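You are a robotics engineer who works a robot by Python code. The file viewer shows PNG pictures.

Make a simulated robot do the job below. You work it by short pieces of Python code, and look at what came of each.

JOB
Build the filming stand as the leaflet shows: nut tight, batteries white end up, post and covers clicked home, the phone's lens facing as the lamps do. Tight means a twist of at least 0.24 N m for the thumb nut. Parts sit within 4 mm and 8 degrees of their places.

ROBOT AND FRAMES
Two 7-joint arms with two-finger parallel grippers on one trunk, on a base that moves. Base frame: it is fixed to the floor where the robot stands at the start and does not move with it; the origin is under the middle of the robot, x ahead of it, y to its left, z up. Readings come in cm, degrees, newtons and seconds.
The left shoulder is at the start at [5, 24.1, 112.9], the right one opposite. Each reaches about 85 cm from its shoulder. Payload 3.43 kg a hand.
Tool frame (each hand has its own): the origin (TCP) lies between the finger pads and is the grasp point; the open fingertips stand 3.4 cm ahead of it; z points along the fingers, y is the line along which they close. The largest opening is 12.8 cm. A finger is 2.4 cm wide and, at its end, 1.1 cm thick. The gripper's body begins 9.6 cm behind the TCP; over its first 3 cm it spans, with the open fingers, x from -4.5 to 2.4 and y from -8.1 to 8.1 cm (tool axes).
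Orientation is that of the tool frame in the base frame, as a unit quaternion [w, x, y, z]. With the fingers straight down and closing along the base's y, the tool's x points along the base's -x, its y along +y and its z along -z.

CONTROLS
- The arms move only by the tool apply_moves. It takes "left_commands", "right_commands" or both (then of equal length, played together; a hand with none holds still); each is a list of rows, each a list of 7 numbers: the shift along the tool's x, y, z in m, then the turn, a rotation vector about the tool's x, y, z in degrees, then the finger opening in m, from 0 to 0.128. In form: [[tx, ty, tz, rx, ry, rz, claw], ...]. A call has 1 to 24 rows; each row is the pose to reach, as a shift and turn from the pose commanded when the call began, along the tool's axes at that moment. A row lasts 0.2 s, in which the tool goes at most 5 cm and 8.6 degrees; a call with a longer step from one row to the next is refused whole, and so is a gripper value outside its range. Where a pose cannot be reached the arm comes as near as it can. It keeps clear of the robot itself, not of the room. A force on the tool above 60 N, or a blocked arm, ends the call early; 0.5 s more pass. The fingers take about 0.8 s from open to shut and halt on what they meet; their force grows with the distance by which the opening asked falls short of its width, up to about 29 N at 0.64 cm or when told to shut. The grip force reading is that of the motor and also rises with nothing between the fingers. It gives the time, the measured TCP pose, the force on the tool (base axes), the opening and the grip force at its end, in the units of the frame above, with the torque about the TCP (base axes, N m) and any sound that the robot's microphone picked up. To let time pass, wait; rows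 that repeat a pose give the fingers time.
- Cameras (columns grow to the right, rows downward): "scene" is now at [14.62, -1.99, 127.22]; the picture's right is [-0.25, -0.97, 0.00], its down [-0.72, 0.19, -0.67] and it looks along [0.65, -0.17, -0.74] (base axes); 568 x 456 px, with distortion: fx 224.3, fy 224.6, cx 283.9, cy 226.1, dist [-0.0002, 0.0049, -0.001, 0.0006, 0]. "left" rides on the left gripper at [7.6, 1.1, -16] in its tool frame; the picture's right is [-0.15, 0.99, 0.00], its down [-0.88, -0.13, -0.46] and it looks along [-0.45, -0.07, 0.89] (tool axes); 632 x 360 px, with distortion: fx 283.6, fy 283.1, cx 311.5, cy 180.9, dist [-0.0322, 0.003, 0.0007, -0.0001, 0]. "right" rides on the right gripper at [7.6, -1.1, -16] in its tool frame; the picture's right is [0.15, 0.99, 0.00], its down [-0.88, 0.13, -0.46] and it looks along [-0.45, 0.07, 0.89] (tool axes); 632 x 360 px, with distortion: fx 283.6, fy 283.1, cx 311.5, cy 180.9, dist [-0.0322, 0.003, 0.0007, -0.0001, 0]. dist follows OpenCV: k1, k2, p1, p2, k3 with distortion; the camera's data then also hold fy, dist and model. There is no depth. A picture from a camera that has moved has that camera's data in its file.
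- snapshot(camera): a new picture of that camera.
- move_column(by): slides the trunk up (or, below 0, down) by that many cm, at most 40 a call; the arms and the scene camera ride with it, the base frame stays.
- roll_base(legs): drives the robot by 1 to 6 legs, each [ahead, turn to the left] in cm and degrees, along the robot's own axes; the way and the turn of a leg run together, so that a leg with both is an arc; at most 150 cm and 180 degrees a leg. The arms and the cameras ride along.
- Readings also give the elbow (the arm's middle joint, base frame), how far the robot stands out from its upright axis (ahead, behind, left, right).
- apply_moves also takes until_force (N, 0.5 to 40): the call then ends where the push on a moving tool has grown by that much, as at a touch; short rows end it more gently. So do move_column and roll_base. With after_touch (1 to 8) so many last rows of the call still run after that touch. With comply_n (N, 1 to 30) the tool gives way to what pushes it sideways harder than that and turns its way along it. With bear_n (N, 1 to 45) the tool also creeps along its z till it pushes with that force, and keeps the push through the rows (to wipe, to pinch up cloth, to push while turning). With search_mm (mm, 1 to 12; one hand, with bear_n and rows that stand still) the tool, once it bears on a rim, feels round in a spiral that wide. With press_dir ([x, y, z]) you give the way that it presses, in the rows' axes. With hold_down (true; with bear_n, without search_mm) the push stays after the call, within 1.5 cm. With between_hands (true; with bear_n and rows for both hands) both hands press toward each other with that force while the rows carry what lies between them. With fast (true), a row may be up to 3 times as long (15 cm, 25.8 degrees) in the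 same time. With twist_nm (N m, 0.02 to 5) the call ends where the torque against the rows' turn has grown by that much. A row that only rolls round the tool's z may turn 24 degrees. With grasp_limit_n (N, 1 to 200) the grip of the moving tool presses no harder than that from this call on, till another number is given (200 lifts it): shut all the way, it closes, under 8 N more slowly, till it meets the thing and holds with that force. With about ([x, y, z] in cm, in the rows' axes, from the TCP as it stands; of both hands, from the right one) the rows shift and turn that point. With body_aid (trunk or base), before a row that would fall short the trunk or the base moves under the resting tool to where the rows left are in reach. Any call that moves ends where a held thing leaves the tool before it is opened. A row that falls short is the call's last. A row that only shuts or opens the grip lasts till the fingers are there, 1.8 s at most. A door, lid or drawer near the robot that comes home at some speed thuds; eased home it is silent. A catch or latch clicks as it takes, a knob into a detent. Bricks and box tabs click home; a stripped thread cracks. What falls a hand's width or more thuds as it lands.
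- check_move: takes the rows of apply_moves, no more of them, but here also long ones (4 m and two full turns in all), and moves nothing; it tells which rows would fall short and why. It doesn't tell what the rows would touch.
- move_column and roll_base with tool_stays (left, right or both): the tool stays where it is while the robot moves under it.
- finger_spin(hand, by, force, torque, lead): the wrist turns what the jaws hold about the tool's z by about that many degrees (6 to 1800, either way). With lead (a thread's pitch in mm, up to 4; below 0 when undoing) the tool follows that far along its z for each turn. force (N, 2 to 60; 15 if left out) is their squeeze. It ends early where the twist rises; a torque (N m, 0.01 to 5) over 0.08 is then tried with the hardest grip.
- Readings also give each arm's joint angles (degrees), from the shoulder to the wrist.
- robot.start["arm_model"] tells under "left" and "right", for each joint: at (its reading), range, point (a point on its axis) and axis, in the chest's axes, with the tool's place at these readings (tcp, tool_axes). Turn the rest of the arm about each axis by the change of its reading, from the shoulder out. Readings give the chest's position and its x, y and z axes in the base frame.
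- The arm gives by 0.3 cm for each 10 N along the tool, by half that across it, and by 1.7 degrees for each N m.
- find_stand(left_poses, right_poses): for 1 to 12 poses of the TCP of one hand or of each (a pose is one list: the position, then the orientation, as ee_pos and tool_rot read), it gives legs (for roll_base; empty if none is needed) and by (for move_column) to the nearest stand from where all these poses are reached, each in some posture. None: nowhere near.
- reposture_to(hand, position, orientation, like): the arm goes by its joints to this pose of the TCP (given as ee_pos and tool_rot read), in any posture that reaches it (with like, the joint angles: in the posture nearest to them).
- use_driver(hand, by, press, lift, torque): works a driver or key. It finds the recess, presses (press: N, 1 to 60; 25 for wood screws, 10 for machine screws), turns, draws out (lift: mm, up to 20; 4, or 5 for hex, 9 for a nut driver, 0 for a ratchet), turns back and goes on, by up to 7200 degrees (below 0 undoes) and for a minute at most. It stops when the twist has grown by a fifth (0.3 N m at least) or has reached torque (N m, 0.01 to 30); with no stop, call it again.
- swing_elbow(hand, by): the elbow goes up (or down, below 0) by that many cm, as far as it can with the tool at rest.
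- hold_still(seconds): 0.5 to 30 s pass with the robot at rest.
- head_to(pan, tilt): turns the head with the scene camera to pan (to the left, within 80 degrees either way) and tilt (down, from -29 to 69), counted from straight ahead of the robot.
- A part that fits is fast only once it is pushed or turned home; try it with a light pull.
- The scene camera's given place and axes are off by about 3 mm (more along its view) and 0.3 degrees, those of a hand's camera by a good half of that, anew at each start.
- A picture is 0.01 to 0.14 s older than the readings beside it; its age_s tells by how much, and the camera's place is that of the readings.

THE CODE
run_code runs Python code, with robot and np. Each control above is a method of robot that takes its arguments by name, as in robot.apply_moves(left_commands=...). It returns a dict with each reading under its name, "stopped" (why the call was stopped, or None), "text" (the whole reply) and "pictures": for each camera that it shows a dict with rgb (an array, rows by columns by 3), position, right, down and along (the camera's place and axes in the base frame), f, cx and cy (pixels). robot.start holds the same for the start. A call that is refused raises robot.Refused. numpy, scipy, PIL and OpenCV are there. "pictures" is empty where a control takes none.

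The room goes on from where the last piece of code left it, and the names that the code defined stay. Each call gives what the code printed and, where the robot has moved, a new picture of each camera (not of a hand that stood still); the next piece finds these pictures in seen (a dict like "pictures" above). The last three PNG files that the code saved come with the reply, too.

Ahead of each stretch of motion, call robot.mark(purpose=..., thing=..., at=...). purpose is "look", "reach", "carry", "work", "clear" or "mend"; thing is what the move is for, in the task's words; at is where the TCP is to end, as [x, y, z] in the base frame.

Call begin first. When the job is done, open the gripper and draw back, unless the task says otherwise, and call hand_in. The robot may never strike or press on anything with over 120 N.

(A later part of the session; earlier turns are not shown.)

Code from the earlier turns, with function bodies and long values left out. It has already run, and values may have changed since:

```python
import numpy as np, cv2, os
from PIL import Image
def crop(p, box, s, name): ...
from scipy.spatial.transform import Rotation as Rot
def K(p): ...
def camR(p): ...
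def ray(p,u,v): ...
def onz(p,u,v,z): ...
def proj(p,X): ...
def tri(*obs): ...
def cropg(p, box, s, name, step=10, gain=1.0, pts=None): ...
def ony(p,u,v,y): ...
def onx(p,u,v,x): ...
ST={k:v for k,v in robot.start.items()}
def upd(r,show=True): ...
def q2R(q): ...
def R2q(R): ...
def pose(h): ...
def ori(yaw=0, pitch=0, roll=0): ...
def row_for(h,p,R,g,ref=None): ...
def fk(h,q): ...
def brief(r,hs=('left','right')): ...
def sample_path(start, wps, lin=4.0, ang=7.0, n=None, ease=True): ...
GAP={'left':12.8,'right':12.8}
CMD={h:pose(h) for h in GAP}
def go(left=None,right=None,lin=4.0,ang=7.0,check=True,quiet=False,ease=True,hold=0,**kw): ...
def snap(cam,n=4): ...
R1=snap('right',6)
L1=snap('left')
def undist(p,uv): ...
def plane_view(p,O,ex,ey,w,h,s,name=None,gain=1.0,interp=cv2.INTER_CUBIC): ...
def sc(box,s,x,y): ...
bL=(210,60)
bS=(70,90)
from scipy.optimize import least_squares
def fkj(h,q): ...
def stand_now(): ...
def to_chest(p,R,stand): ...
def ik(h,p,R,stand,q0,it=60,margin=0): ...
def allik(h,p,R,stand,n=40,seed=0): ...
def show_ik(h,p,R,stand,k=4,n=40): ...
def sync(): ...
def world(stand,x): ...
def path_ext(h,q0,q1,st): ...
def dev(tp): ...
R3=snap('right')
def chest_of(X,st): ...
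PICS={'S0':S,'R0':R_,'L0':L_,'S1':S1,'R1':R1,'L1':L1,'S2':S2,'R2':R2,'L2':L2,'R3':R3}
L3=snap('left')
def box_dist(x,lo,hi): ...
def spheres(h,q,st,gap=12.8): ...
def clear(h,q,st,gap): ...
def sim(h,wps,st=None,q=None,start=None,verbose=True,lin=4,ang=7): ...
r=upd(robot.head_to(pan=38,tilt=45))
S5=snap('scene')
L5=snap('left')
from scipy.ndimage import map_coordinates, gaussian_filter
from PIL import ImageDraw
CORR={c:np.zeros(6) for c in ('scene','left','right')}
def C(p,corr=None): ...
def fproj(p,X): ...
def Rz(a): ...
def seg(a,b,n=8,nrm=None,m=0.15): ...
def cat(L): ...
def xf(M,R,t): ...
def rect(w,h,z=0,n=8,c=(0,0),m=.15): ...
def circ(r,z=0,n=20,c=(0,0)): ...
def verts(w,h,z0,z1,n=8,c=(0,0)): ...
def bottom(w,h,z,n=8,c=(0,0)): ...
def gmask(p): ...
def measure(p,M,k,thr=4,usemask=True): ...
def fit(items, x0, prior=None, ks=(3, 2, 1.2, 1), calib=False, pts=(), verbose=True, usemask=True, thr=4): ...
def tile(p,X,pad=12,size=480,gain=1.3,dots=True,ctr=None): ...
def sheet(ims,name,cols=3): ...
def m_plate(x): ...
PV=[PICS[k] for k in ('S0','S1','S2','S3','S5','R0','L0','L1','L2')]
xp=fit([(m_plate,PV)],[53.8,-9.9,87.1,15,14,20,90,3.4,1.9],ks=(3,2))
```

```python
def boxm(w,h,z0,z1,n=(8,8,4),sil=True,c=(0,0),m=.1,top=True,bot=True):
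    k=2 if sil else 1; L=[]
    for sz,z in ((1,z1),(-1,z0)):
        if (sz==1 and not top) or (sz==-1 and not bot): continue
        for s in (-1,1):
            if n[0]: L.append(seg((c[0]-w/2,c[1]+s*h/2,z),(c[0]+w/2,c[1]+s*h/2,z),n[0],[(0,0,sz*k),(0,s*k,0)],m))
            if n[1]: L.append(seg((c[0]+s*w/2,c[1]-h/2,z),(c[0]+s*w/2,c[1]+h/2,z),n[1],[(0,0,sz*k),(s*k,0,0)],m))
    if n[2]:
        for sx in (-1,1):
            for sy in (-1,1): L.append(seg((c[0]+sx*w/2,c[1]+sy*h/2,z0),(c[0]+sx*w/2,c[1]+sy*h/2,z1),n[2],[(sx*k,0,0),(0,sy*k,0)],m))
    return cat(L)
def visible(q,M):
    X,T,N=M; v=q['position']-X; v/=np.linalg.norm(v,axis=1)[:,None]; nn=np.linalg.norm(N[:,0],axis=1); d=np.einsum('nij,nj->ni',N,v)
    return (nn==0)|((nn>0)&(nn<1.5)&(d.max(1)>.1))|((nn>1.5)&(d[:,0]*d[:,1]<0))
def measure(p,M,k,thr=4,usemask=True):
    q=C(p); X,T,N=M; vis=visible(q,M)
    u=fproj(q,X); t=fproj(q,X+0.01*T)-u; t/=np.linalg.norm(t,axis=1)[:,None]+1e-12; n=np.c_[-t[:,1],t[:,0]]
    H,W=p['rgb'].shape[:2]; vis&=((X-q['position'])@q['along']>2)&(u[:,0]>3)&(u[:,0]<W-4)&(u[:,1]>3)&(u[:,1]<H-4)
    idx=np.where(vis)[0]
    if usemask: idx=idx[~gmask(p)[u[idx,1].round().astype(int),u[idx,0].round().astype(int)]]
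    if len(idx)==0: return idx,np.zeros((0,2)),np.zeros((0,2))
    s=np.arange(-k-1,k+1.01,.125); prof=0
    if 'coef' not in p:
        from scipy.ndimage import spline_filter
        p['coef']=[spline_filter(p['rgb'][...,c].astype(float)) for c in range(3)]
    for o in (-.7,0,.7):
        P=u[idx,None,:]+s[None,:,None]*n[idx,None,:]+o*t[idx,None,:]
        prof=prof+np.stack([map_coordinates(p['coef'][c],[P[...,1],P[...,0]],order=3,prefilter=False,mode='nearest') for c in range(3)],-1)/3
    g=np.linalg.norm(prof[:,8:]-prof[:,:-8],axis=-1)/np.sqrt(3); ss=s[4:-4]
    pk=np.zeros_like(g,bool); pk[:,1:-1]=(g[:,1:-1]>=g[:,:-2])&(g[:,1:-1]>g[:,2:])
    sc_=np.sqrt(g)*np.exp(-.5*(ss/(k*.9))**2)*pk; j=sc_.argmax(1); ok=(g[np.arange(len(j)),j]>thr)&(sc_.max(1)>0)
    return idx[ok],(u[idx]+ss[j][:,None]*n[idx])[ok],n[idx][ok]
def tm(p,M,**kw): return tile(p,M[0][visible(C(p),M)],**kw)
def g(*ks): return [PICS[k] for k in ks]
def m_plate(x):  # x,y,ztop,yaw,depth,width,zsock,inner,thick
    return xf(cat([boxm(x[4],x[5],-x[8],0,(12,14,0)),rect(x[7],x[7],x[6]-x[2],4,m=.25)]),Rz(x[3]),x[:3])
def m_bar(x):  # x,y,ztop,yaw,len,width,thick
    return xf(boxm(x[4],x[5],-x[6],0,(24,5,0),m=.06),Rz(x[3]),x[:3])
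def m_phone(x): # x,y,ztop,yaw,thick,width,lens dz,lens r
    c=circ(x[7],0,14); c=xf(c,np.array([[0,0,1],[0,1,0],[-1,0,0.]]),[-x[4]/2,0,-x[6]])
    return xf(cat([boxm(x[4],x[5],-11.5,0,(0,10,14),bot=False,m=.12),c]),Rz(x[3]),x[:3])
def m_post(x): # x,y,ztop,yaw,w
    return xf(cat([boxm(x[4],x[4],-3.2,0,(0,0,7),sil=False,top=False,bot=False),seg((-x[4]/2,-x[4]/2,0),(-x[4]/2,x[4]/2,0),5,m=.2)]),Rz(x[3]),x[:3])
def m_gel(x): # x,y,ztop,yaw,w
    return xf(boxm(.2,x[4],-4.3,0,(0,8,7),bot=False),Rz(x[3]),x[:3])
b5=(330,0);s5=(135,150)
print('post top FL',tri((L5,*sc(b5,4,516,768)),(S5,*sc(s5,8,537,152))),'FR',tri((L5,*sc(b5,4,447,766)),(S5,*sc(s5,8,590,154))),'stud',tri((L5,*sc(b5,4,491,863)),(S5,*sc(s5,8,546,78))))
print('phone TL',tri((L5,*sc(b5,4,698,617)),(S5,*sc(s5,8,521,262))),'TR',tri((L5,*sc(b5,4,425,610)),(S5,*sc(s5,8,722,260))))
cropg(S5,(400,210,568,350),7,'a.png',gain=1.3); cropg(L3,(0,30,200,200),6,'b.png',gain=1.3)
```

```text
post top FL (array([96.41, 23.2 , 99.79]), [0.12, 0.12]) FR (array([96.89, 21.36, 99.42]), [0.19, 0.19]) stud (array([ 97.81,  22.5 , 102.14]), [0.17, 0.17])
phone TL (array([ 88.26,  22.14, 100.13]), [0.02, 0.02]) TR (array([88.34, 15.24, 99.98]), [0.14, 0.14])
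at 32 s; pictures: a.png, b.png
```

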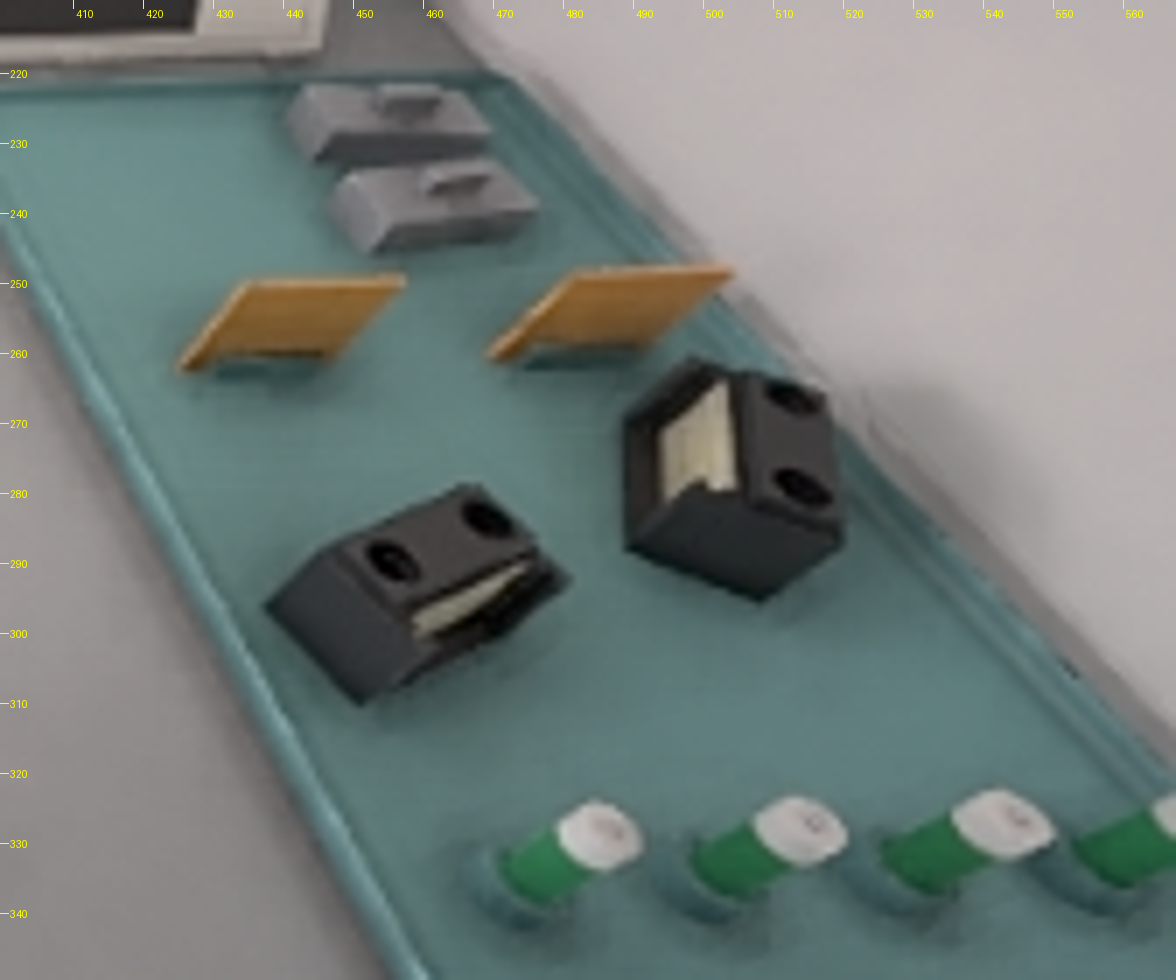

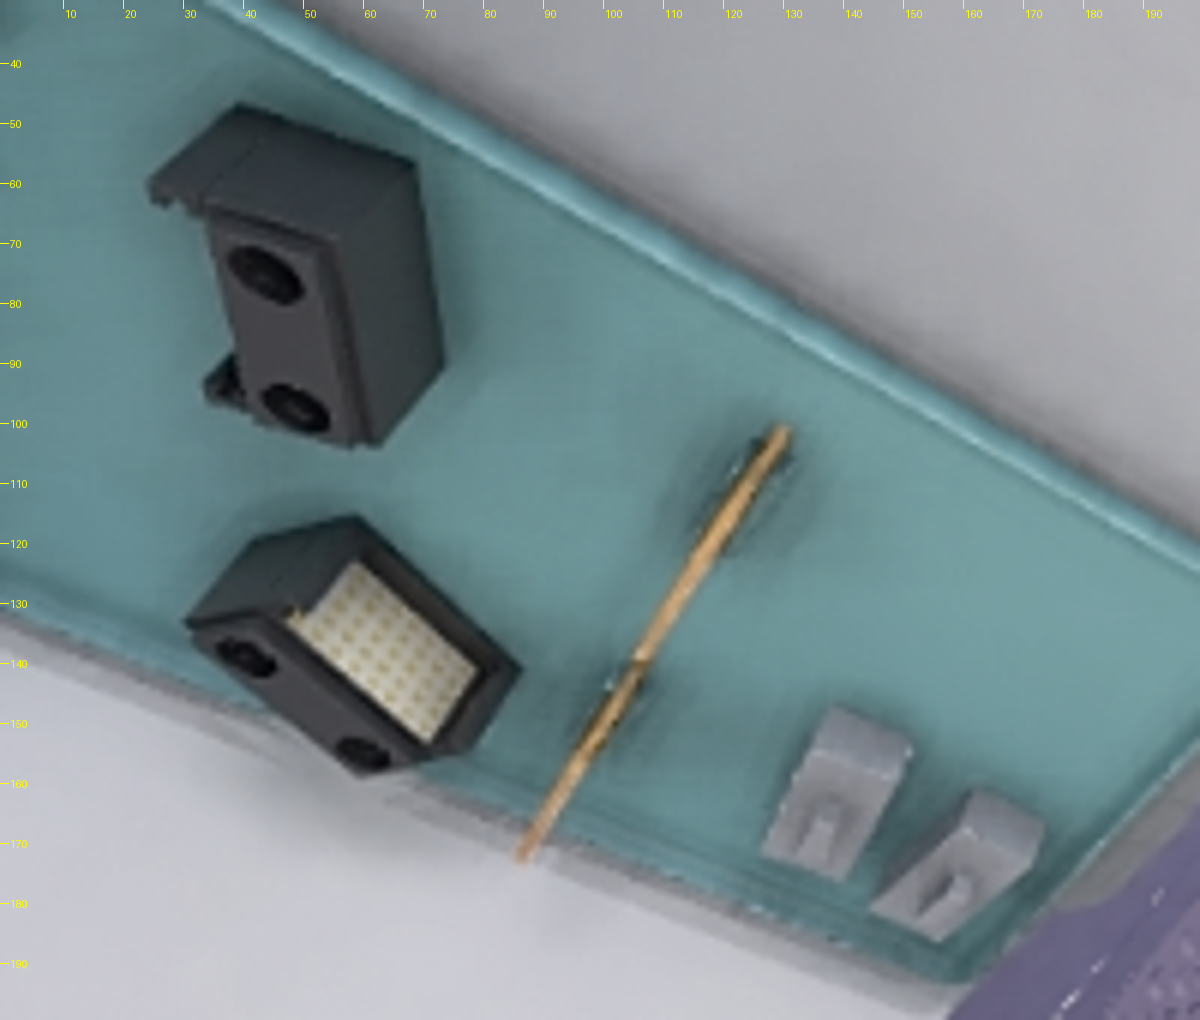

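```python
sA=(400,210);lA=(0,30);rA=(340,80);s4=(110,320);cS=(320,120);cL=(0,150)
OBS={
 'A1':[('S5',*sc(sA,7,390,560)),('L3',*sc(lA,6,265,274)),('R2',*sc(rA,4,465,219)),('S0',*sc(cS,6,314,365)),('L0',*sc(cL,4,307,386))],
 'A2':[('S5',*sc(sA,7,487,518)),('L3',*sc(lA,6,296,407)),('R2',*sc(rA,4,485,320)),('S0',*sc(cS,6,375,334)),('L0',*sc(cL,4,246,412))],
 'B1':[('S5',*sc(sA,7,803,486)),('L3',*sc(lA,6,246,657)),('S0',*sc(cS,6,578,297)),('L0',*sc(cL,4,62,441))],
 'B2':[('S5',*sc(sA,7,790,397)),('L3',*sc(lA,6,361,751)),('S0',*sc(cS,6,577,254)),('L0',*sc(cL,4,61,496))],
 'bat1':[('S5',*sc(sA,7,612,828)),('R2',*sc(rA,4,217,270)),('S0',*sc(cS,6,437,478)),('L0',*sc(cL,4,193,246))],
 'lens':[('S1',*sc(bS,7,573,238)),('L1',*sc(bL,5,432,929)),('S4',*sc(s4,8,671,369)),('S5',*sc(s5,8,631,306)),('L5',*sc(b5,4,544,545))],
 'peg3':[('S1',*sc(bS,7,497,482)),('L1',*sc(bL,5,633,679)),('S4',*sc(s4,8,447,657)),('S5',*sc(s5,8,495,514)),('L5',*sc(b5,4,614,299))],
 'peg1':[('S1',*sc(bS,7,385,783)),('L1',*sc(bL,5,607,245)),('S5',*sc(s5,8,336,966))],
 'peg2':[('S1',*sc(bS,7,435,650)),('L1',*sc(bL,5,618,449)),('S5',*sc(s5,8,406,765))],
 'bhole':[('S1',*sc(bS,7,479,583)),('L1',*sc(bL,5,623,553)),('S4',*sc(s4,8,353,904)),('S5',*sc(s5,8,462,655)),('L5',*sc(b5,4,779,60))],
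 'washer':[('S1',*sc(bS,7,772,556)),('L1',*sc(bL,5,304,577)),('S4',*sc(s4,8,786,863)),('S5',*sc(s5,8,786,652))],
 'clip':[('S1',*sc(bS,7,738,608)),('L1',*sc(bL,5,220,476)),('S5',*sc(s5,8,752,775))],
 'stud':[('S1',*sc(bS,7,474,70)),('S4',*sc(s4,8,625,92)),('S5',*sc(s5,8,546,80)),('L5',*sc(b5,4,491,863))],
 'hole':[('S0',273.6,206.2),('R0',314,242),('S2',*sc((145,220),8,549,342))],
 'pNL':[('S0',249.5,250.3),('R0',361.3,198),('L0',244,156.5),('S2',*sc((145,220),8,577,903))],
 'pFL':[('S0',227.5,212.3),('R0',364,253),('L0',279.3,215.5),('S2',*sc((145,220),8,81,639))],
 'pNR':[('R0',259.7,208.3),('L0',151.5,197.5),('S2',*sc((145,220),8,992,214))],
}
names=list(OBS); X0=np.concatenate([tri(*[(PICS[k],u,v) for k,u,v in OBS[n]])[0] for n in names])
pts=[((lambda x,i=i:x[3*i:3*i+3]),PICS[k],u,v) for i,n in enumerate(names) for k,u,v in OBS[n]]
X=fit([],X0,ks=(1,),calib=True,pts=pts)
PT={n:X[3*i:3*i+3] for i,n in enumerate(names)}
for n in names: print(n,PT[n])
```

```text
x  [ 56.29 -37.67  90.85  57.51 -41.65  90.81  57.97 -52.64  90.71  61.27 -54.92  90.79  47.94 -38.41  91.11  87.15  18.03  99.23  89.07  26.1   88.33  67.78
  26.8   88.29  75.97  26.49  88.35  82.44  26.31  87.2   82.24  14.27  86.6   73.13  14.    90.02  96.61  21.71 102.93  53.86 -10.03  90.28  44.63  -2.28
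  86.96  57.88   1.32  87.12  49.7  -21.21  87.45] 
sd [0.08 0.11 0.2  0.09 0.13 0.21 0.09 0.17 0.22 0.1  0.18 0.23 0.11 0.17 0.24 0.11 0.1  0.14 0.13 0.12 0.17 0.18 0.12 0.23 0.25 0.12 0.25 0.12 0.11 0.17 0.23
 0.1  0.25 0.2  0.11 0.22 0.25 0.18 0.16 0.31 0.1  0.39 0.15 0.09 0.34 0.24 0.09 0.32 0.2  0.17 0.35]
ptS5:2/0.21 ptL3:2/0.30 ptR2:2/0.22 ptS0:2/0.11 ptL0:2/0.22 ptS5:2/0.05 ptL3:2/0.14 ptR2:2/0.10 ptS0:2/0.59 ptL0:2/0.60 ptS5:2/0.16 ptL3:2/0.11 ptS0:2/0.27 ptL0:2/0.19 ptS5:2/0.07 ptL3:2/0.07 ptS0:2/0.24 ptL0:2/0.06 ptS5:2/0.34 ptR2:2/0.36 ptS0:2/0.08 ptL0:2/0.04 ptS1:2/0.07 ptL1:2/0.13 ptS4:2/0.10 ptS5:2/0.18 ptL5:2/0.05 ptS1:2/0.22 ptL1:2/0.06 ptS4:2/0.26 ptS5:2/0.14 ptL5:2/0.06 ptS1:2/0.25 ptL1:2/0.15 ptS5:2/0.04 ptS1:2/0.16 ptL1:2/0.08 ptS5:2/0.16 ptS1:2/0.09 ptL1:2/0.35 ptS4:2/0.10 ptS5:2/0.10 ptL5:2/0.13 ptS1:2/0.15 ptL1:2/0.05 ptS4:2/0.10 ptS5:2/0.07 ptS1:2/0.06 ptL1:2/0.09 ptS5:2/0.23 ptS1:2/0.45 ptS4:2/0.12 ptS5:2/0.24 ptL5:2/0.07 ptS0:2/0.10 ptR0:2/0.21 ptS2:2/0.17 ptS0:2/0.40 ptR0:2/0.73 ptL0:2/0.24 ptS2:2/0.81 ptS0:2/0.24 ptR0:2/0.07 ptL0:2/1.43 ptS2:2/0.19 ptR0:2/0.20 ptL0:2/0.39 ptS2:2/0.37
scene [ 0.32  0.02 -0.21  0.26  0.02  0.21] [0.13 0.11 0.08 0.12 0.1  0.06]
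left [ 0.15  0.08 -0.34  0.    0.02  0.06] [0.12 0.11 0.13 0.1  0.1  0.08]
right [0.04 0.04 0.02 0.04 0.07 0.02] [0.12 0.11 0.17 0.12 0.13 0.13]
A1 [ 56.29 -37.67  90.85]
A2 [ 57.51 -41.65  90.81]
B1 [ 57.97 -52.64  90.71]
B2 [ 61.27 -54.92  90.79]
bat1 [ 47.94 -38.41  91.11]
lens [87.15 18.03 99.23]
peg3 [89.07 26.1  88.33]
peg1 [67.78 26.8  88.29]
peg2 [75.97 26.49 88.35]
bhole [82.44 26.31 87.2 ]
washer [82.24 14.27 86.6 ]
clip [73.13 14.   90.02]
stud [ 96.61  21.71 102.93]
hole [ 53.86 -10.03  90.28]
pNL [44.63 -2.28 86.96]
pFL [57.88  1.32 87.12]
pNR [ 49.7  -21.21  87.45]
at 32 s; pictures: none, as the robot has not moved
```

```python
xp=fit([(m_plate,g('S0','S1','S2','S3','S5','R0','L0','L1'))],[53.85,-10,87.1,15,14,20,90.2,1.9,.6],ks=(2,1.5,1))
xb=fit([(m_bar,g('S1','S3','S4','S5','L1','L5'))],[82.45,26.3,87.4,-2,34,3.4,.7],ks=(2,1.5,1))
xph=fit([(m_phone,g('S1','S3','S4','S5','L1','L5'))],[87.55,18.03,100.8,-2,.8,7,1.5,.7],ks=(2,1.5,1))
xpo=fit([(m_post,g('S1','S3','S4','S5','L5'))],[96.6,21.7,100.3,-2,1.8],ks=(2,1.5,1))
sheet([tm(PICS[k],m_plate(xp),size=400) for k in ('S5','R0','L0')]+[tm(PICS[k],m_phone(xph),size=400) for k in ('S5','L5')]+[tm(L1,m_bar(xb),size=400)]+[tm(PICS[k],m_post(xpo),size=400) for k in ('S5','S4','L5')],'a.png')
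```

```text
x  [ 53.86 -10.01  87.12  15.18  13.93  20.01  90.3    2.24   0.71] 
sd [0.02 0.01 0.04 0.09 0.03 0.03 0.04 0.03 0.06]
S0:54/0.31 S1:68/0.29 S2:68/0.39 S3:68/0.44 S5:68/0.45 R0:37/0.25 L0:33/0.29 L1:30/0.44
x  [82.51 26.32 87.15 -1.85 33.96  3.6   0.69] 
sd [0.05 0.01 0.03 0.06 0.1  0.03 0.04]
S1:55/0.34 S3:55/0.26 S4:31/0.25 S5:54/0.22 L1:56/0.22 L5:15/0.17
x  [ 87.56  18.03 101.02  -3.07   0.75   7.01   1.82   0.78] 
sd [0.02 0.01 0.03 0.37 0.04 0.03 0.04 0.01]
S1:52/0.21 S3:52/0.21 S4:52/0.22 S5:52/0.25 L1:25/0.23 L5:52/0.29
x  [ 96.67  21.69 100.48  -2.18   2.14] 
sd [0.04 0.02 0.03 0.58 0.02]
S1:24/0.36 S3:26/0.29 S4:26/0.25 S5:26/0.37 L5:21/0.09
at 32 s; pictures: a.png
```

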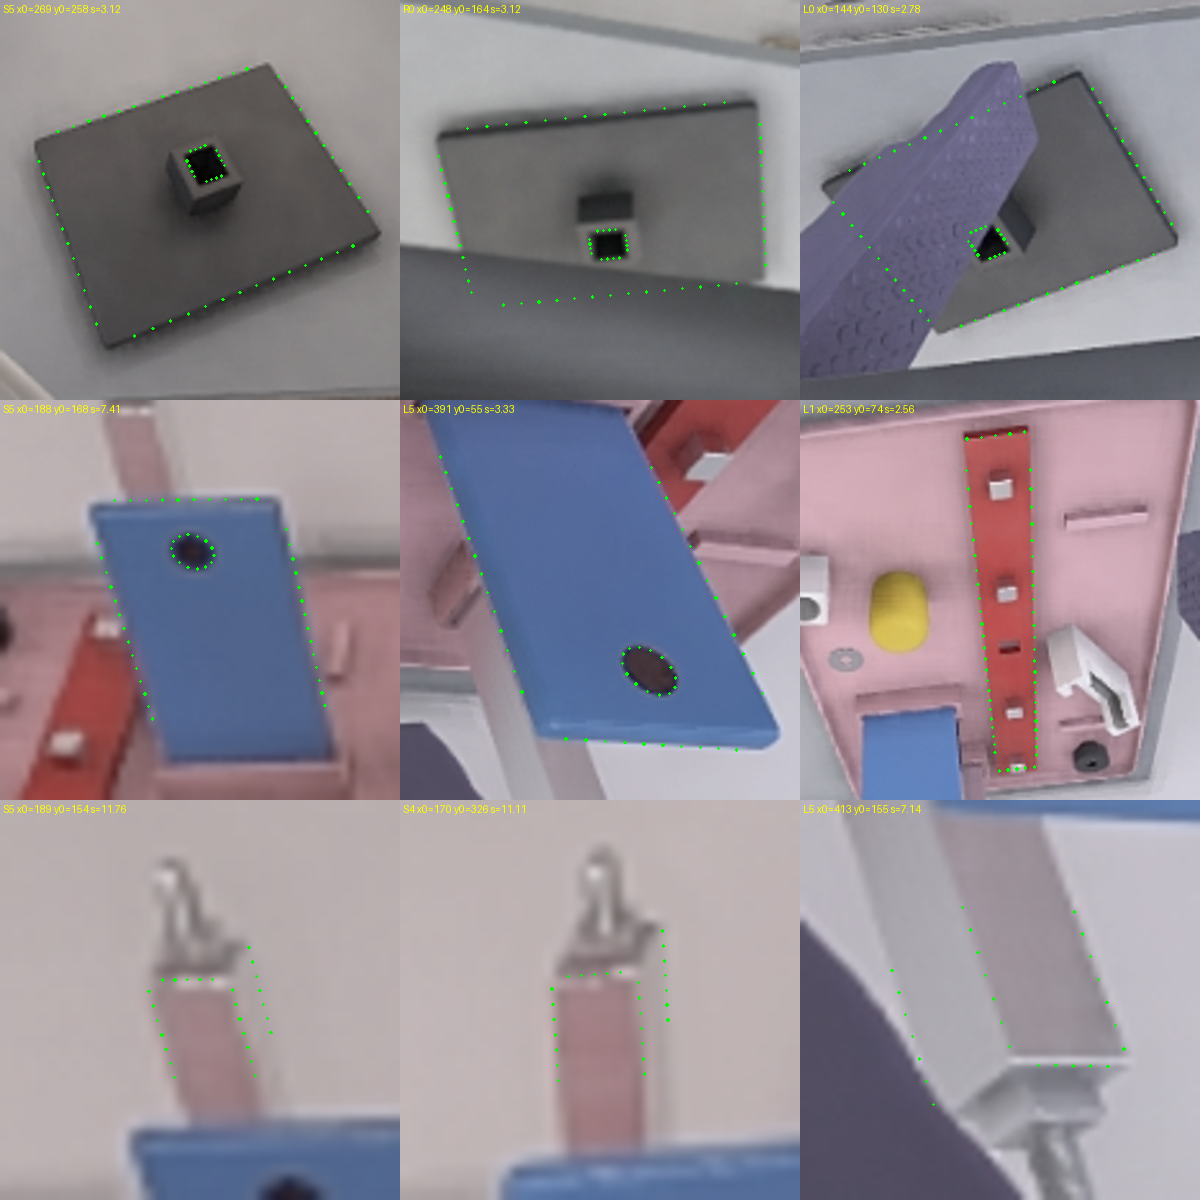

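```python
w=[([88,12,105.3],ori(7,35),6.5),([91.5,21.85,104.6],ori(-2,35),6)]
q,e_=sim('left',w); sim('left',([96.67,21.69,98],ori(-2,35),6),q=q,start=e_)
robot.mark(purpose='reach',thing='post',at=[96.67,21.69,98])
r=go(left=w,lin=3)
NP=[10]
def shot(cam,n=3):
    p=snap(cam,n); p['cam']=cam; NP[0]+=1; p['name']=cam[0].upper()+str(NP[0]); p['poses']={h:pose(h) for h in CMD}; p['gaps']={h:ST[h+'_finger_gap'] for h in CMD}; PICS[p['name']]=p; return p
La=shot('left'); print(La['name'])
cropg(La,(200,0,440,240),4,'a.png',gain=1.2,pts=fproj(C(La),m_post(xpo)[0]))
```

```text
left rows 6 err 0.00 margin 21 (j6) q [ 112.   97. -105.  111. -119.   77. -124.] elbow [ 60.  46. 120.] 
    {'shelf': (0.7, 'row', 5, 'part', 4), 'back': (9.5, 'row', 5, 'part', 14)}
left rows 3 err 0.00 margin 34 (j3) q [ 106.   90. -113.   98. -120.   61. -123.] elbow [ 63.  44. 121.] 
    {'shelf': (2.1, 'row', 0, 'part', 4), 'back': (4.3, 'row', 2, 'part', 14)}
t 34.2 stopped=None
 left p=[91.39, 21.55, 104.4] ypr=[-1.8 35.2 -0. ] F=[1.0, -0.7, -0.2] M=[0.01, 0.02, 0.03] gap=6.05 gf=0.1 elbow=[60.12, 45.74, 120.55] q=[107.7, 96.7, -101.1, 111.8, -118.7, 76.9, -122.8]
  [left joints allow a turn about the tool's z of]: [50.0, -290.0]
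  [stops so far]: 1
L11
at 34 s; pictures: scene, left, a.png
```

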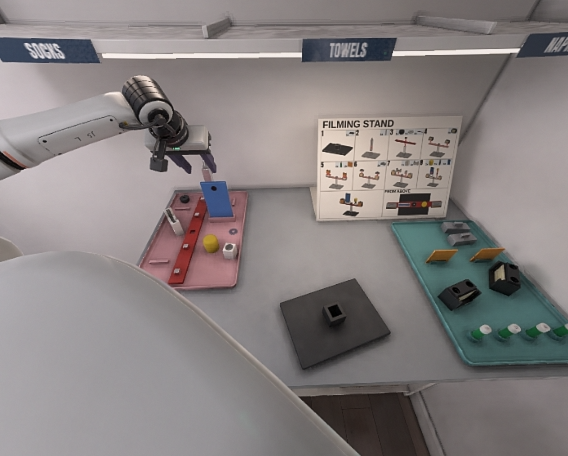

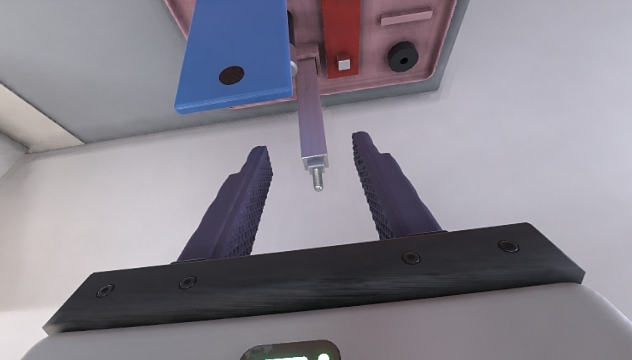

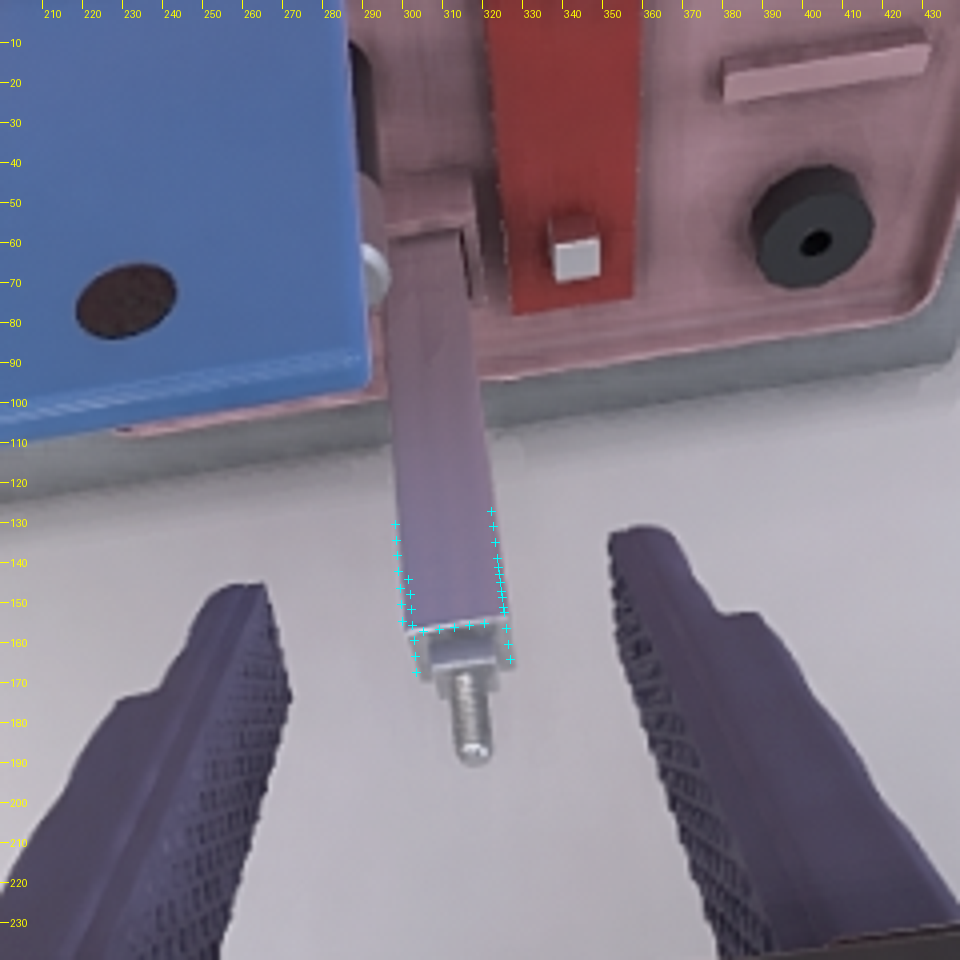

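```python
r=robot.snapshot(camera='left'); print({k:v for k,v in r.items() if k not in('pictures',)}); print(La['position'],La['age_s'])
def toolcam(p,h):
    # nominal camera in its tool frame
    s=1 if h=='left' else -1
    q=dict(p); q['position']=TC[h][0]; q['right'],q['down'],q['along']=TC[h][1].T; q.pop('mask',None); q.pop('coef',None); return q
TC={}
for h,ks in (('left',[('L0',robot.start)]),('right',[('R0',robot.start)])):
    p=PICS[ks[0][0]]; r0=ks[0][1]; Rt=q2R(r0[h+'_tool_rot']); print(h,Rt.inv().apply(np.array(p['position'])-r0[h+'_ee_pos']),(Rt.inv().as_matrix()@camR(p)).round(4).tolist())
p0,R0=La['poses']['left']; print(R0.inv().apply(La['position']-p0),(R0.inv().as_matrix()@camR(La)).round(4).tolist())
TC['left']=(R0.inv().apply(La['position']-p0),R0.inv().as_matrix()@camR(La))
ims=[]
for p,gap in ((L1,12.78),(L5,7.03),(La,6.05)):
    t=toolcam(p,'left')
    for s in (-1,1):
        X=np.array([[x,s*gap/2,z] for x in (-1.2,1.2) for z in (3.4,2,0)])
        ims.append(tile(t,X,pad=14,size=400,gain=1.6))
sheet(ims,'a.png',cols=2)
```

```text
{'stopped': None, 'text': 'taken', 'taken': ''}
[ 76.04  23.35 113.07] 0.052
left [  7.59   1.16 -15.97] [[-0.1461, -0.8809, -0.4502], [0.9892, -0.1305, -0.0656], [-0.0009, -0.4549, 0.8905]]
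right [  7.64  -1.07 -15.95] [[0.1464, -0.8799, -0.4522], [0.9892, 0.1299, 0.0676], [-0.0007, -0.4571, 0.8894]]
[  7.59   1.31 -15.96] [[-0.1457, -0.881, -0.4501], [0.9893, -0.1299, -0.0663], [-0.0001, -0.455, 0.8905]]
at 34 s; pictures: a.png
```

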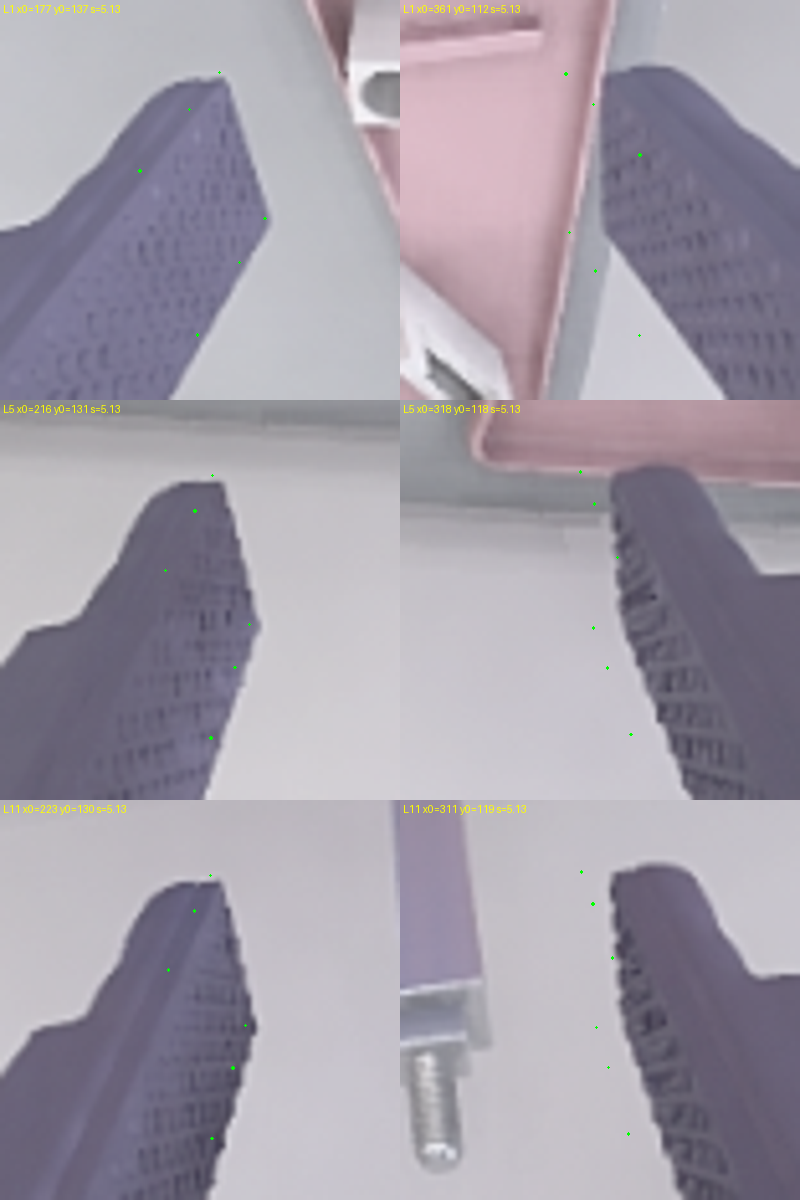

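```python
def nomTC(h):
    s=1 if h=='left' else -1; az=np.radians(8.4)*s; t=np.radians(27.12)
    right=np.array([-np.sin(az),np.cos(az),0]); along=np.array([-np.sin(t)*np.cos(az),-np.sin(t)*np.sin(az),np.cos(t)]); down=np.cross(along,right)
    return np.array([7.7*np.cos(az),7.7*np.sin(az),-15.97]),np.c_[right,down,along]
TC={h:nomTC(h) for h in ('left','right')}; print(TC['left'][1].round(4),TC['right'][1].round(4))
def toolpose(p):
    t,Rc=TC[p['cam']]; R=Rot.from_matrix(camR(p)@Rc.T); return np.array(p['position'])-R.apply(t),R
print(toolpose(La)[0],CMD['left'][0])
t=toolcam(R1,'right'); ims=[tile(t,np.array([[x,s*6.4,z] for x in (-1.2,1.2) for z in (3.4,2,0)]),pad=14,size=500,gain=1.6) for s in (-1,1)]
t=toolcam(R3,'right'); ims+=[tile(t,np.array([[x,s*6.4,z] for x in (-1.2,1.2) for z in (3.4,2,0)]),pad=14,size=500,gain=1.6) for s in (-1,1)]
sheet(ims,'a.png',cols=2)
```

```text
[[-0.15 -0.88 -0.45]
 [ 0.99 -0.13 -0.07]
 [ 0.   -0.46  0.89]] [[ 0.15 -0.88 -0.45]
 [ 0.99  0.13  0.07]
 [ 0.   -0.46  0.89]]
[ 91.41  21.74 104.39] [ 91.5   21.85 104.6 ]
at 34 s; pictures: a.png
```

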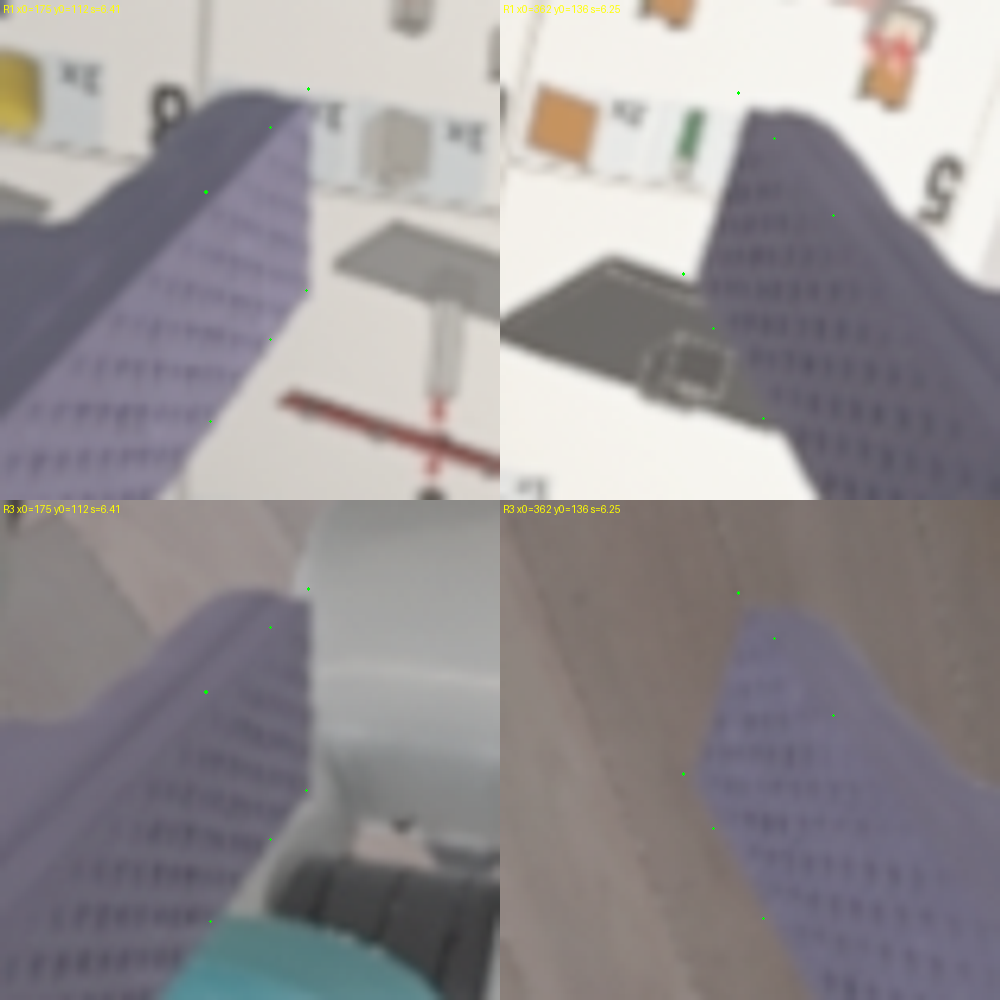

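```python
def tc(x0,y0,s,x,y): return (x0+x/s-.5,y0+y/s-.5)
FING=[('left',12.78,-1,1,tc(177,137,5.13,225,78)),('left',12.78,-1,-1,tc(177,137,5.13,270,220)),('left',12.78,1,1,tc(361,112,5.13,202,74)),('left',12.78,1,-1,tc(361,112,5.13,204,234)),
('left',7.03,-1,1,tc(216,131,5.13,223,83)),('left',7.03,-1,-1,tc(216,131,5.13,261,226)),('left',7.03,1,1,tc(318,118,5.13,211,75)),('left',7.03,1,-1,tc(318,118,5.13,220,222)),
('left',6.05,-1,1,tc(223,130,5.13,220,81)),('left',6.05,-1,-1,tc(223,130,5.13,256,228)),('left',6.05,1,1,tc(311,119,5.13,212,74)),('left',6.05,1,-1,tc(311,119,5.13,220,222)),
('right',12.8,-1,1,tc(175,112,6.41,309,101)),('right',12.8,-1,-1,tc(175,112,6.41,311,294)),('right',12.8,1,1,tc(362,136,6.25,249,108)),('right',12.8,1,-1,tc(362,136,6.25,197,278))]
TP={'left':toolcam(L1,'left'),'right':toolcam(R1,'right')}
for h in TP: TP[h]['name']='f'+h[0]
a11=(200,0)
OBS['lens'].append(('L11',*sc(a11,4,126,301))); OBS['stud'].append(('L11',*sc(a11,4,475,752)))
OBS['peg4']=[('S1',*sc(bS,7,530,395)),('L1',*sc(bL,5,640,785)),('S4',*sc(s4,8,535,460)),('S5',*sc(s5,8,540,390)),('L11',*sc(a11,4,576,258))]
OBS['nut']=[('S1',*sc(bS,7,395,402)),('L1',*sc(bL,5,784,777)),('S4',*sc(s4,8,358,459)),('S5',*sc(s5,8,394,379)),('L11',*sc(a11,4,816,242))]
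def BA(extra_items=(),extra_x=(),verbose=False):
    names=list(OBS); X0=np.concatenate([[1.15,.1,3.4]]+[tri(*[(C(PICS[k]),u,v) for k,u,v in OBS[n]])[0] for n in names]); n0=len(X0)
    pts=[((lambda x,i=i:x[3*i+3:3*i+6]),PICS[k],u,v) for i,n in enumerate(names) for k,u,v in OBS[n]]
    pts+=[((lambda x,gp=gp,sy=sy,sx=sx:np.array([sx*x[0],sy*(gp/2+x[1]),x[2]])),TP[h],*uv) for h,gp,sy,sx,uv in FING]
    items=[];off=n0
    for (f,ps),x in zip(extra_items,extra_x):
        items.append(((lambda z,f=f,a=off,b=off+len(x):f(z[a:b])),ps)); off+=len(x)
    Z=fit(items,np.concatenate([X0,*extra_x]),prior=[.1,.1,.04]+[5]*(off-3),ks=(1.5,1) if items else (1,),calib=True,pts=pts,verbose=verbose)
    for i,n in enumerate(names): PT[n]=Z[3*i+3:3*i+6]
    print('finger',Z[:3],{c:CORR[c].round(2).tolist() for c in CORR})
    out=[];off=n0
    for x in extra_x: out.append(Z[off:off+len(x)]); off+=len(x)
    return out
La['mask']=np.zeros((360,632),bool); La['mask'][222:]=True
xp,xb,xph,xpo=BA([(m_plate,g('S0','S2','S3','S5','R0','L0','L1')),(m_bar,g('S1','S3','S4','S5','L1','L5')),(m_phone,g('S1','S3','S4','S5','L1','L5','L11')),(m_post,g('S1','S3','S4','S5','L5','L11'))],[xp,xb,xph,xpo])
print(xp,xb,xph,xpo,sep='\n'); print({k:v.round(2).tolist() for k,v in PT.items()})
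print([ (fproj(C(TP[h]),[[sx*1.15,sy*(gp/2+.1),3.4]])[0]-uv).round(1).tolist() for h,gp,sy,sx,uv in FING])
```

```text
finger [1.16 0.13 3.39] {'scene': [0.46, -0.14, -0.16, 0.1, -0.06, 0.16], 'left': [0.07, 0.05, -0.27, 0.06, 0.07, 0.1], 'right': [-0.03, -0.03, -0.19, 0.02, 0.03, 0.02]}
[ 53.92 -10.1   87.01  15.16  13.83  20.08  90.16   2.23   0.76]
[82.44 26.29 87.09 -1.87 33.83  3.59  0.72]
[ 87.58  17.99 100.93  -2.7    0.72   7.05   1.85   0.79]
[ 96.78  21.7  100.36  -2.31   2.17]
{'A1': [56.29, -37.64, 90.8], 'A2': [57.52, -41.59, 90.78], 'B1': [57.97, -52.62, 90.62], 'B2': [61.25, -54.93, 90.66], 'bat1': [47.91, -38.34, 91.12], 'lens': [87.16, 17.98, 99.15], 'peg3': [89.1, 26.09, 88.21], 'peg1': [67.76, 26.77, 88.23], 'peg2': [75.94, 26.46, 88.28], 'bhole': [82.46, 26.3, 87.09], 'washer': [82.24, 14.24, 86.47], 'clip': [73.13, 13.97, 89.92], 'stud': [96.71, 21.73, 102.8], 'hole': [53.88, -10.12, 90.22], 'pNL': [44.6, -2.34, 86.84], 'pFL': [57.91, 1.27, 87.04], 'pNR': [49.78, -21.38, 87.2], 'peg4': [97.37, 25.86, 88.07], 'nut': [98.27, 32.38, 88.07]}
[[0.9, 0.1], [0.6, -0.2], [-1.8, 0.7], [-1.8, -0.8], [0.1, -0.4], [-0.4, -0.3], [-0.9, 0.1], [-0.4, 0.7], [0.2, 0.1], [-0.2, -0.5], [-0.9, 0.3], [0.2, 0.6], [0.5, 0.2], [-0.0, -0.2], [-0.2, -0.3], [-0.4, -0.1]]
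at 34 s; pictures: none, as the robot has not moved
```

```python
def resync(h,p=None):
    p=p or shot(h,1); CMD[h]=toolpose(p); return CMD[h]
def grip(h,gap,**kw):
    r=upd(robot.apply_moves(**{h+'_commands':[[0,0,0,0,0,0,gap/100]]},**kw)); GAP[h]=gap; brief(r,(h,)); return r
resync('left',La)
r=go(left=[([94.8,21.76,100.2],ori(-2.2,35),5),([96.75,21.71,97.4],ori(-2.2,35),4)],lin=2.2,hold=1)
Lb=shot('left'); print(Lb['name'],toolpose(Lb)[0])
cropg(Lb,(200,0,440,240),4,'a.png',gain=1.2,pts=fproj(C(Lb),m_post(xpo)[0]))
```

```text
t 35.7 stopped=None
 left p=[97.04, 21.85, 97.56] ypr=[-2.2 34.8  0.1] F=[-0.7, -0.5, 0.7] M=[0.02, 0.0, 0.0] gap=4.04 gf=0.0 elbow=[62.49, 43.66, 121.13] q=[99.5, 89.5, -107.0, 97.0, -119.6, 60.7, -123.2]
  [left joints allow a turn about the tool's z of]: [40.0, -290.0]
  [stops so far]: 1
L12 [97.12 21.79 97.51]
at 36 s; pictures: scene, left, a.png
```

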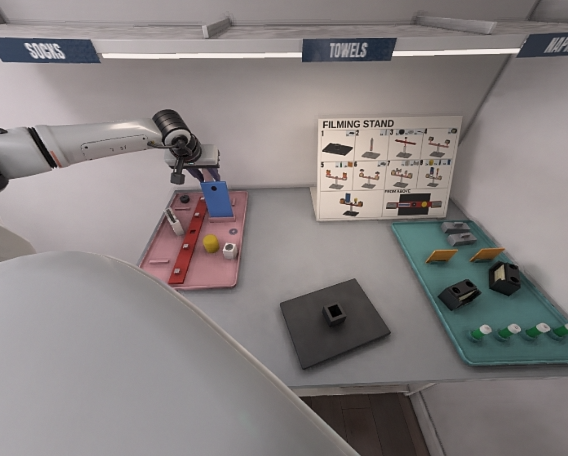

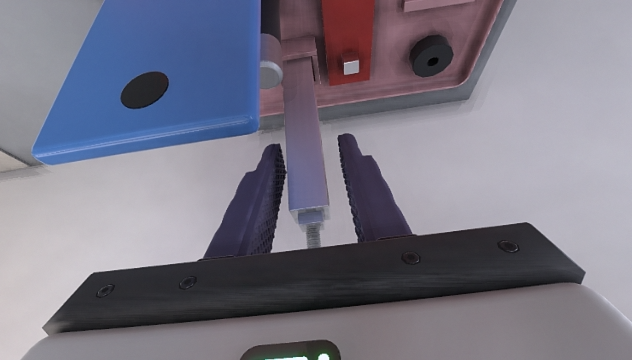

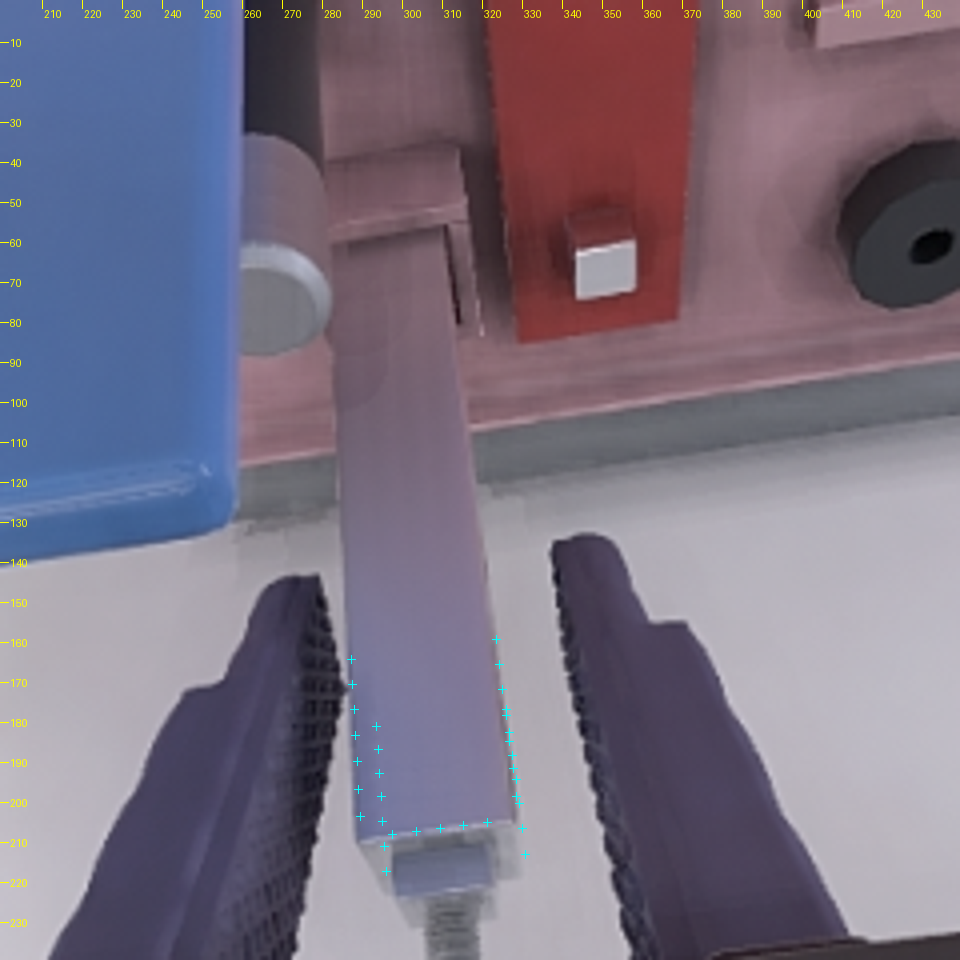

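```python
CMD['left']=toolpose(Lb)
r=grip('left',0)
p,R=CMD['left']
robot.mark(purpose='carry',thing='post',at=[53.9,-10.1,98])
r=go(left=(p+[0,0,3.6],R,0),lin=1.5)
Lc=shot('left'); print(Lc['name'],toolpose(Lc)[0])
```

```text
t 36.5 stopped=None
 left p=[97.05, 21.8, 97.54] ypr=[-2.1 34.8 -0. ] F=[0.1, -1.3, 0.5] M=[-0.08, 0.01, -0.03] gap=2.16 gf=29.0 elbow=[62.49, 43.66, 121.13] q=[99.5, 89.5, -107.0, 97.1, -119.6, 60.6, -123.1]
  [left_mean force]: [-0.15, -0.28, 0.35]
  [right_mean force]: [-0.33, 0.14, 0.27]
  [left joints allow a turn about the tool's z of]: [40.0, -290.0]
  [stops so far]: 1
t 37.5 stopped=None
 left p=[96.62, 21.79, 101.1] ypr=[-2.2 34.7  0.2] F=[-0.4, 0.1, -1.5] M=[0.01, 0.0, 0.01] gap=2.16 gf=29.5 elbow=[62.48, 44.18, 120.88] q=[101.8, 90.5, -102.8, 98.4, -117.6, 66.7, -126.4]
  [left joints allow a turn about the tool's z of]: [40.0, -290.0]
  [stops so far]: 1
L13 [ 96.77  21.82 101.04]
at 38 s; pictures: scene, left
```

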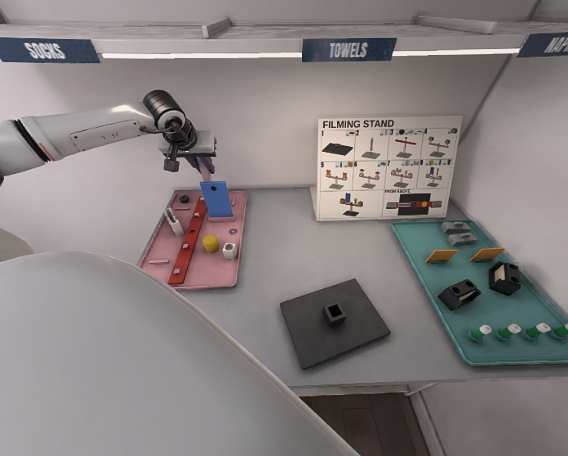

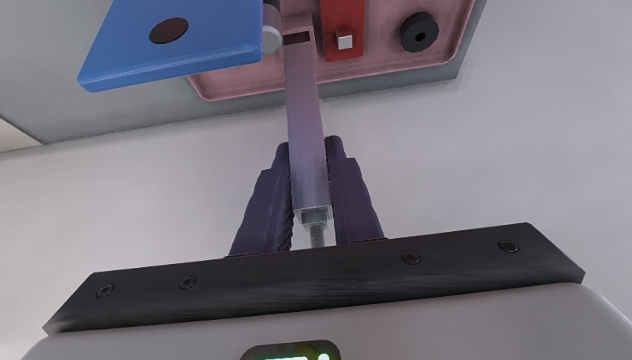

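```python
Lc['mask']=np.zeros((360,632),bool); Lc['mask'][222:]=True
pl,Rl=toolpose(Lb); 
POST_T=(Rl.inv().apply(np.array([96.75,pl[1],86.4])-pl), Rl.inv()*Rot.from_euler('z',-2.2,degrees=True))  # foot in tool
def tool_for(obj_in_tool,pos,yaw):
    t,Ro=obj_in_tool; R=Rot.from_euler('z',yaw,degrees=True)*Ro.inv(); return np.array(pos,float)-R.apply(t),R
pt,Rt=tool_for(POST_T,[53.9,-10.1,91.2],15.15); print(pt)
p,R=CMD['left']
w=[([96.9,13,101.4],R,0),([93,5,101.8],R,0),([76,-3,103],ori(5,35),0),(pt+[2,1,1],Rt,0),(pt,Rt,0)]
sim('left',w)
r=go(left=w,lin=3.6,hold=1)
Ld=shot('left'); Sd=shot('scene'); print(Ld['name'],toolpose(Ld)[0])
```

```text
[ 54.26  -9.99 102.31]
left rows 18 err 0.01 margin 1 (j6) q [100.  10. -97. 116. -94. 114. -19.] elbow [ 65.   4. 126.] 
    {'shelf': (2.6, 'row', 4, 'part', 3), 'back': (3.8, 'row', 0, 'part', 14)}
t 42.1 stopped=None
 left p=[53.81, -9.9, 102.49] ypr=[14.9 34.6  0. ] F=[-0.6, 0.0, -0.8] M=[-0.03, -0.03, -0.02] gap=2.16 gf=28.5 elbow=[61.88, 4.22, 133.93] q=[116.1, 5.7, -109.5, 116.8, -83.9, 97.5, -18.7]
  [left joints allow a turn about the tool's z of]: [150.0, -190.0]
  [stops so far]: 1
L14 [ 53.96  -9.73 102.48]
at 42 s; pictures: scene, left
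```

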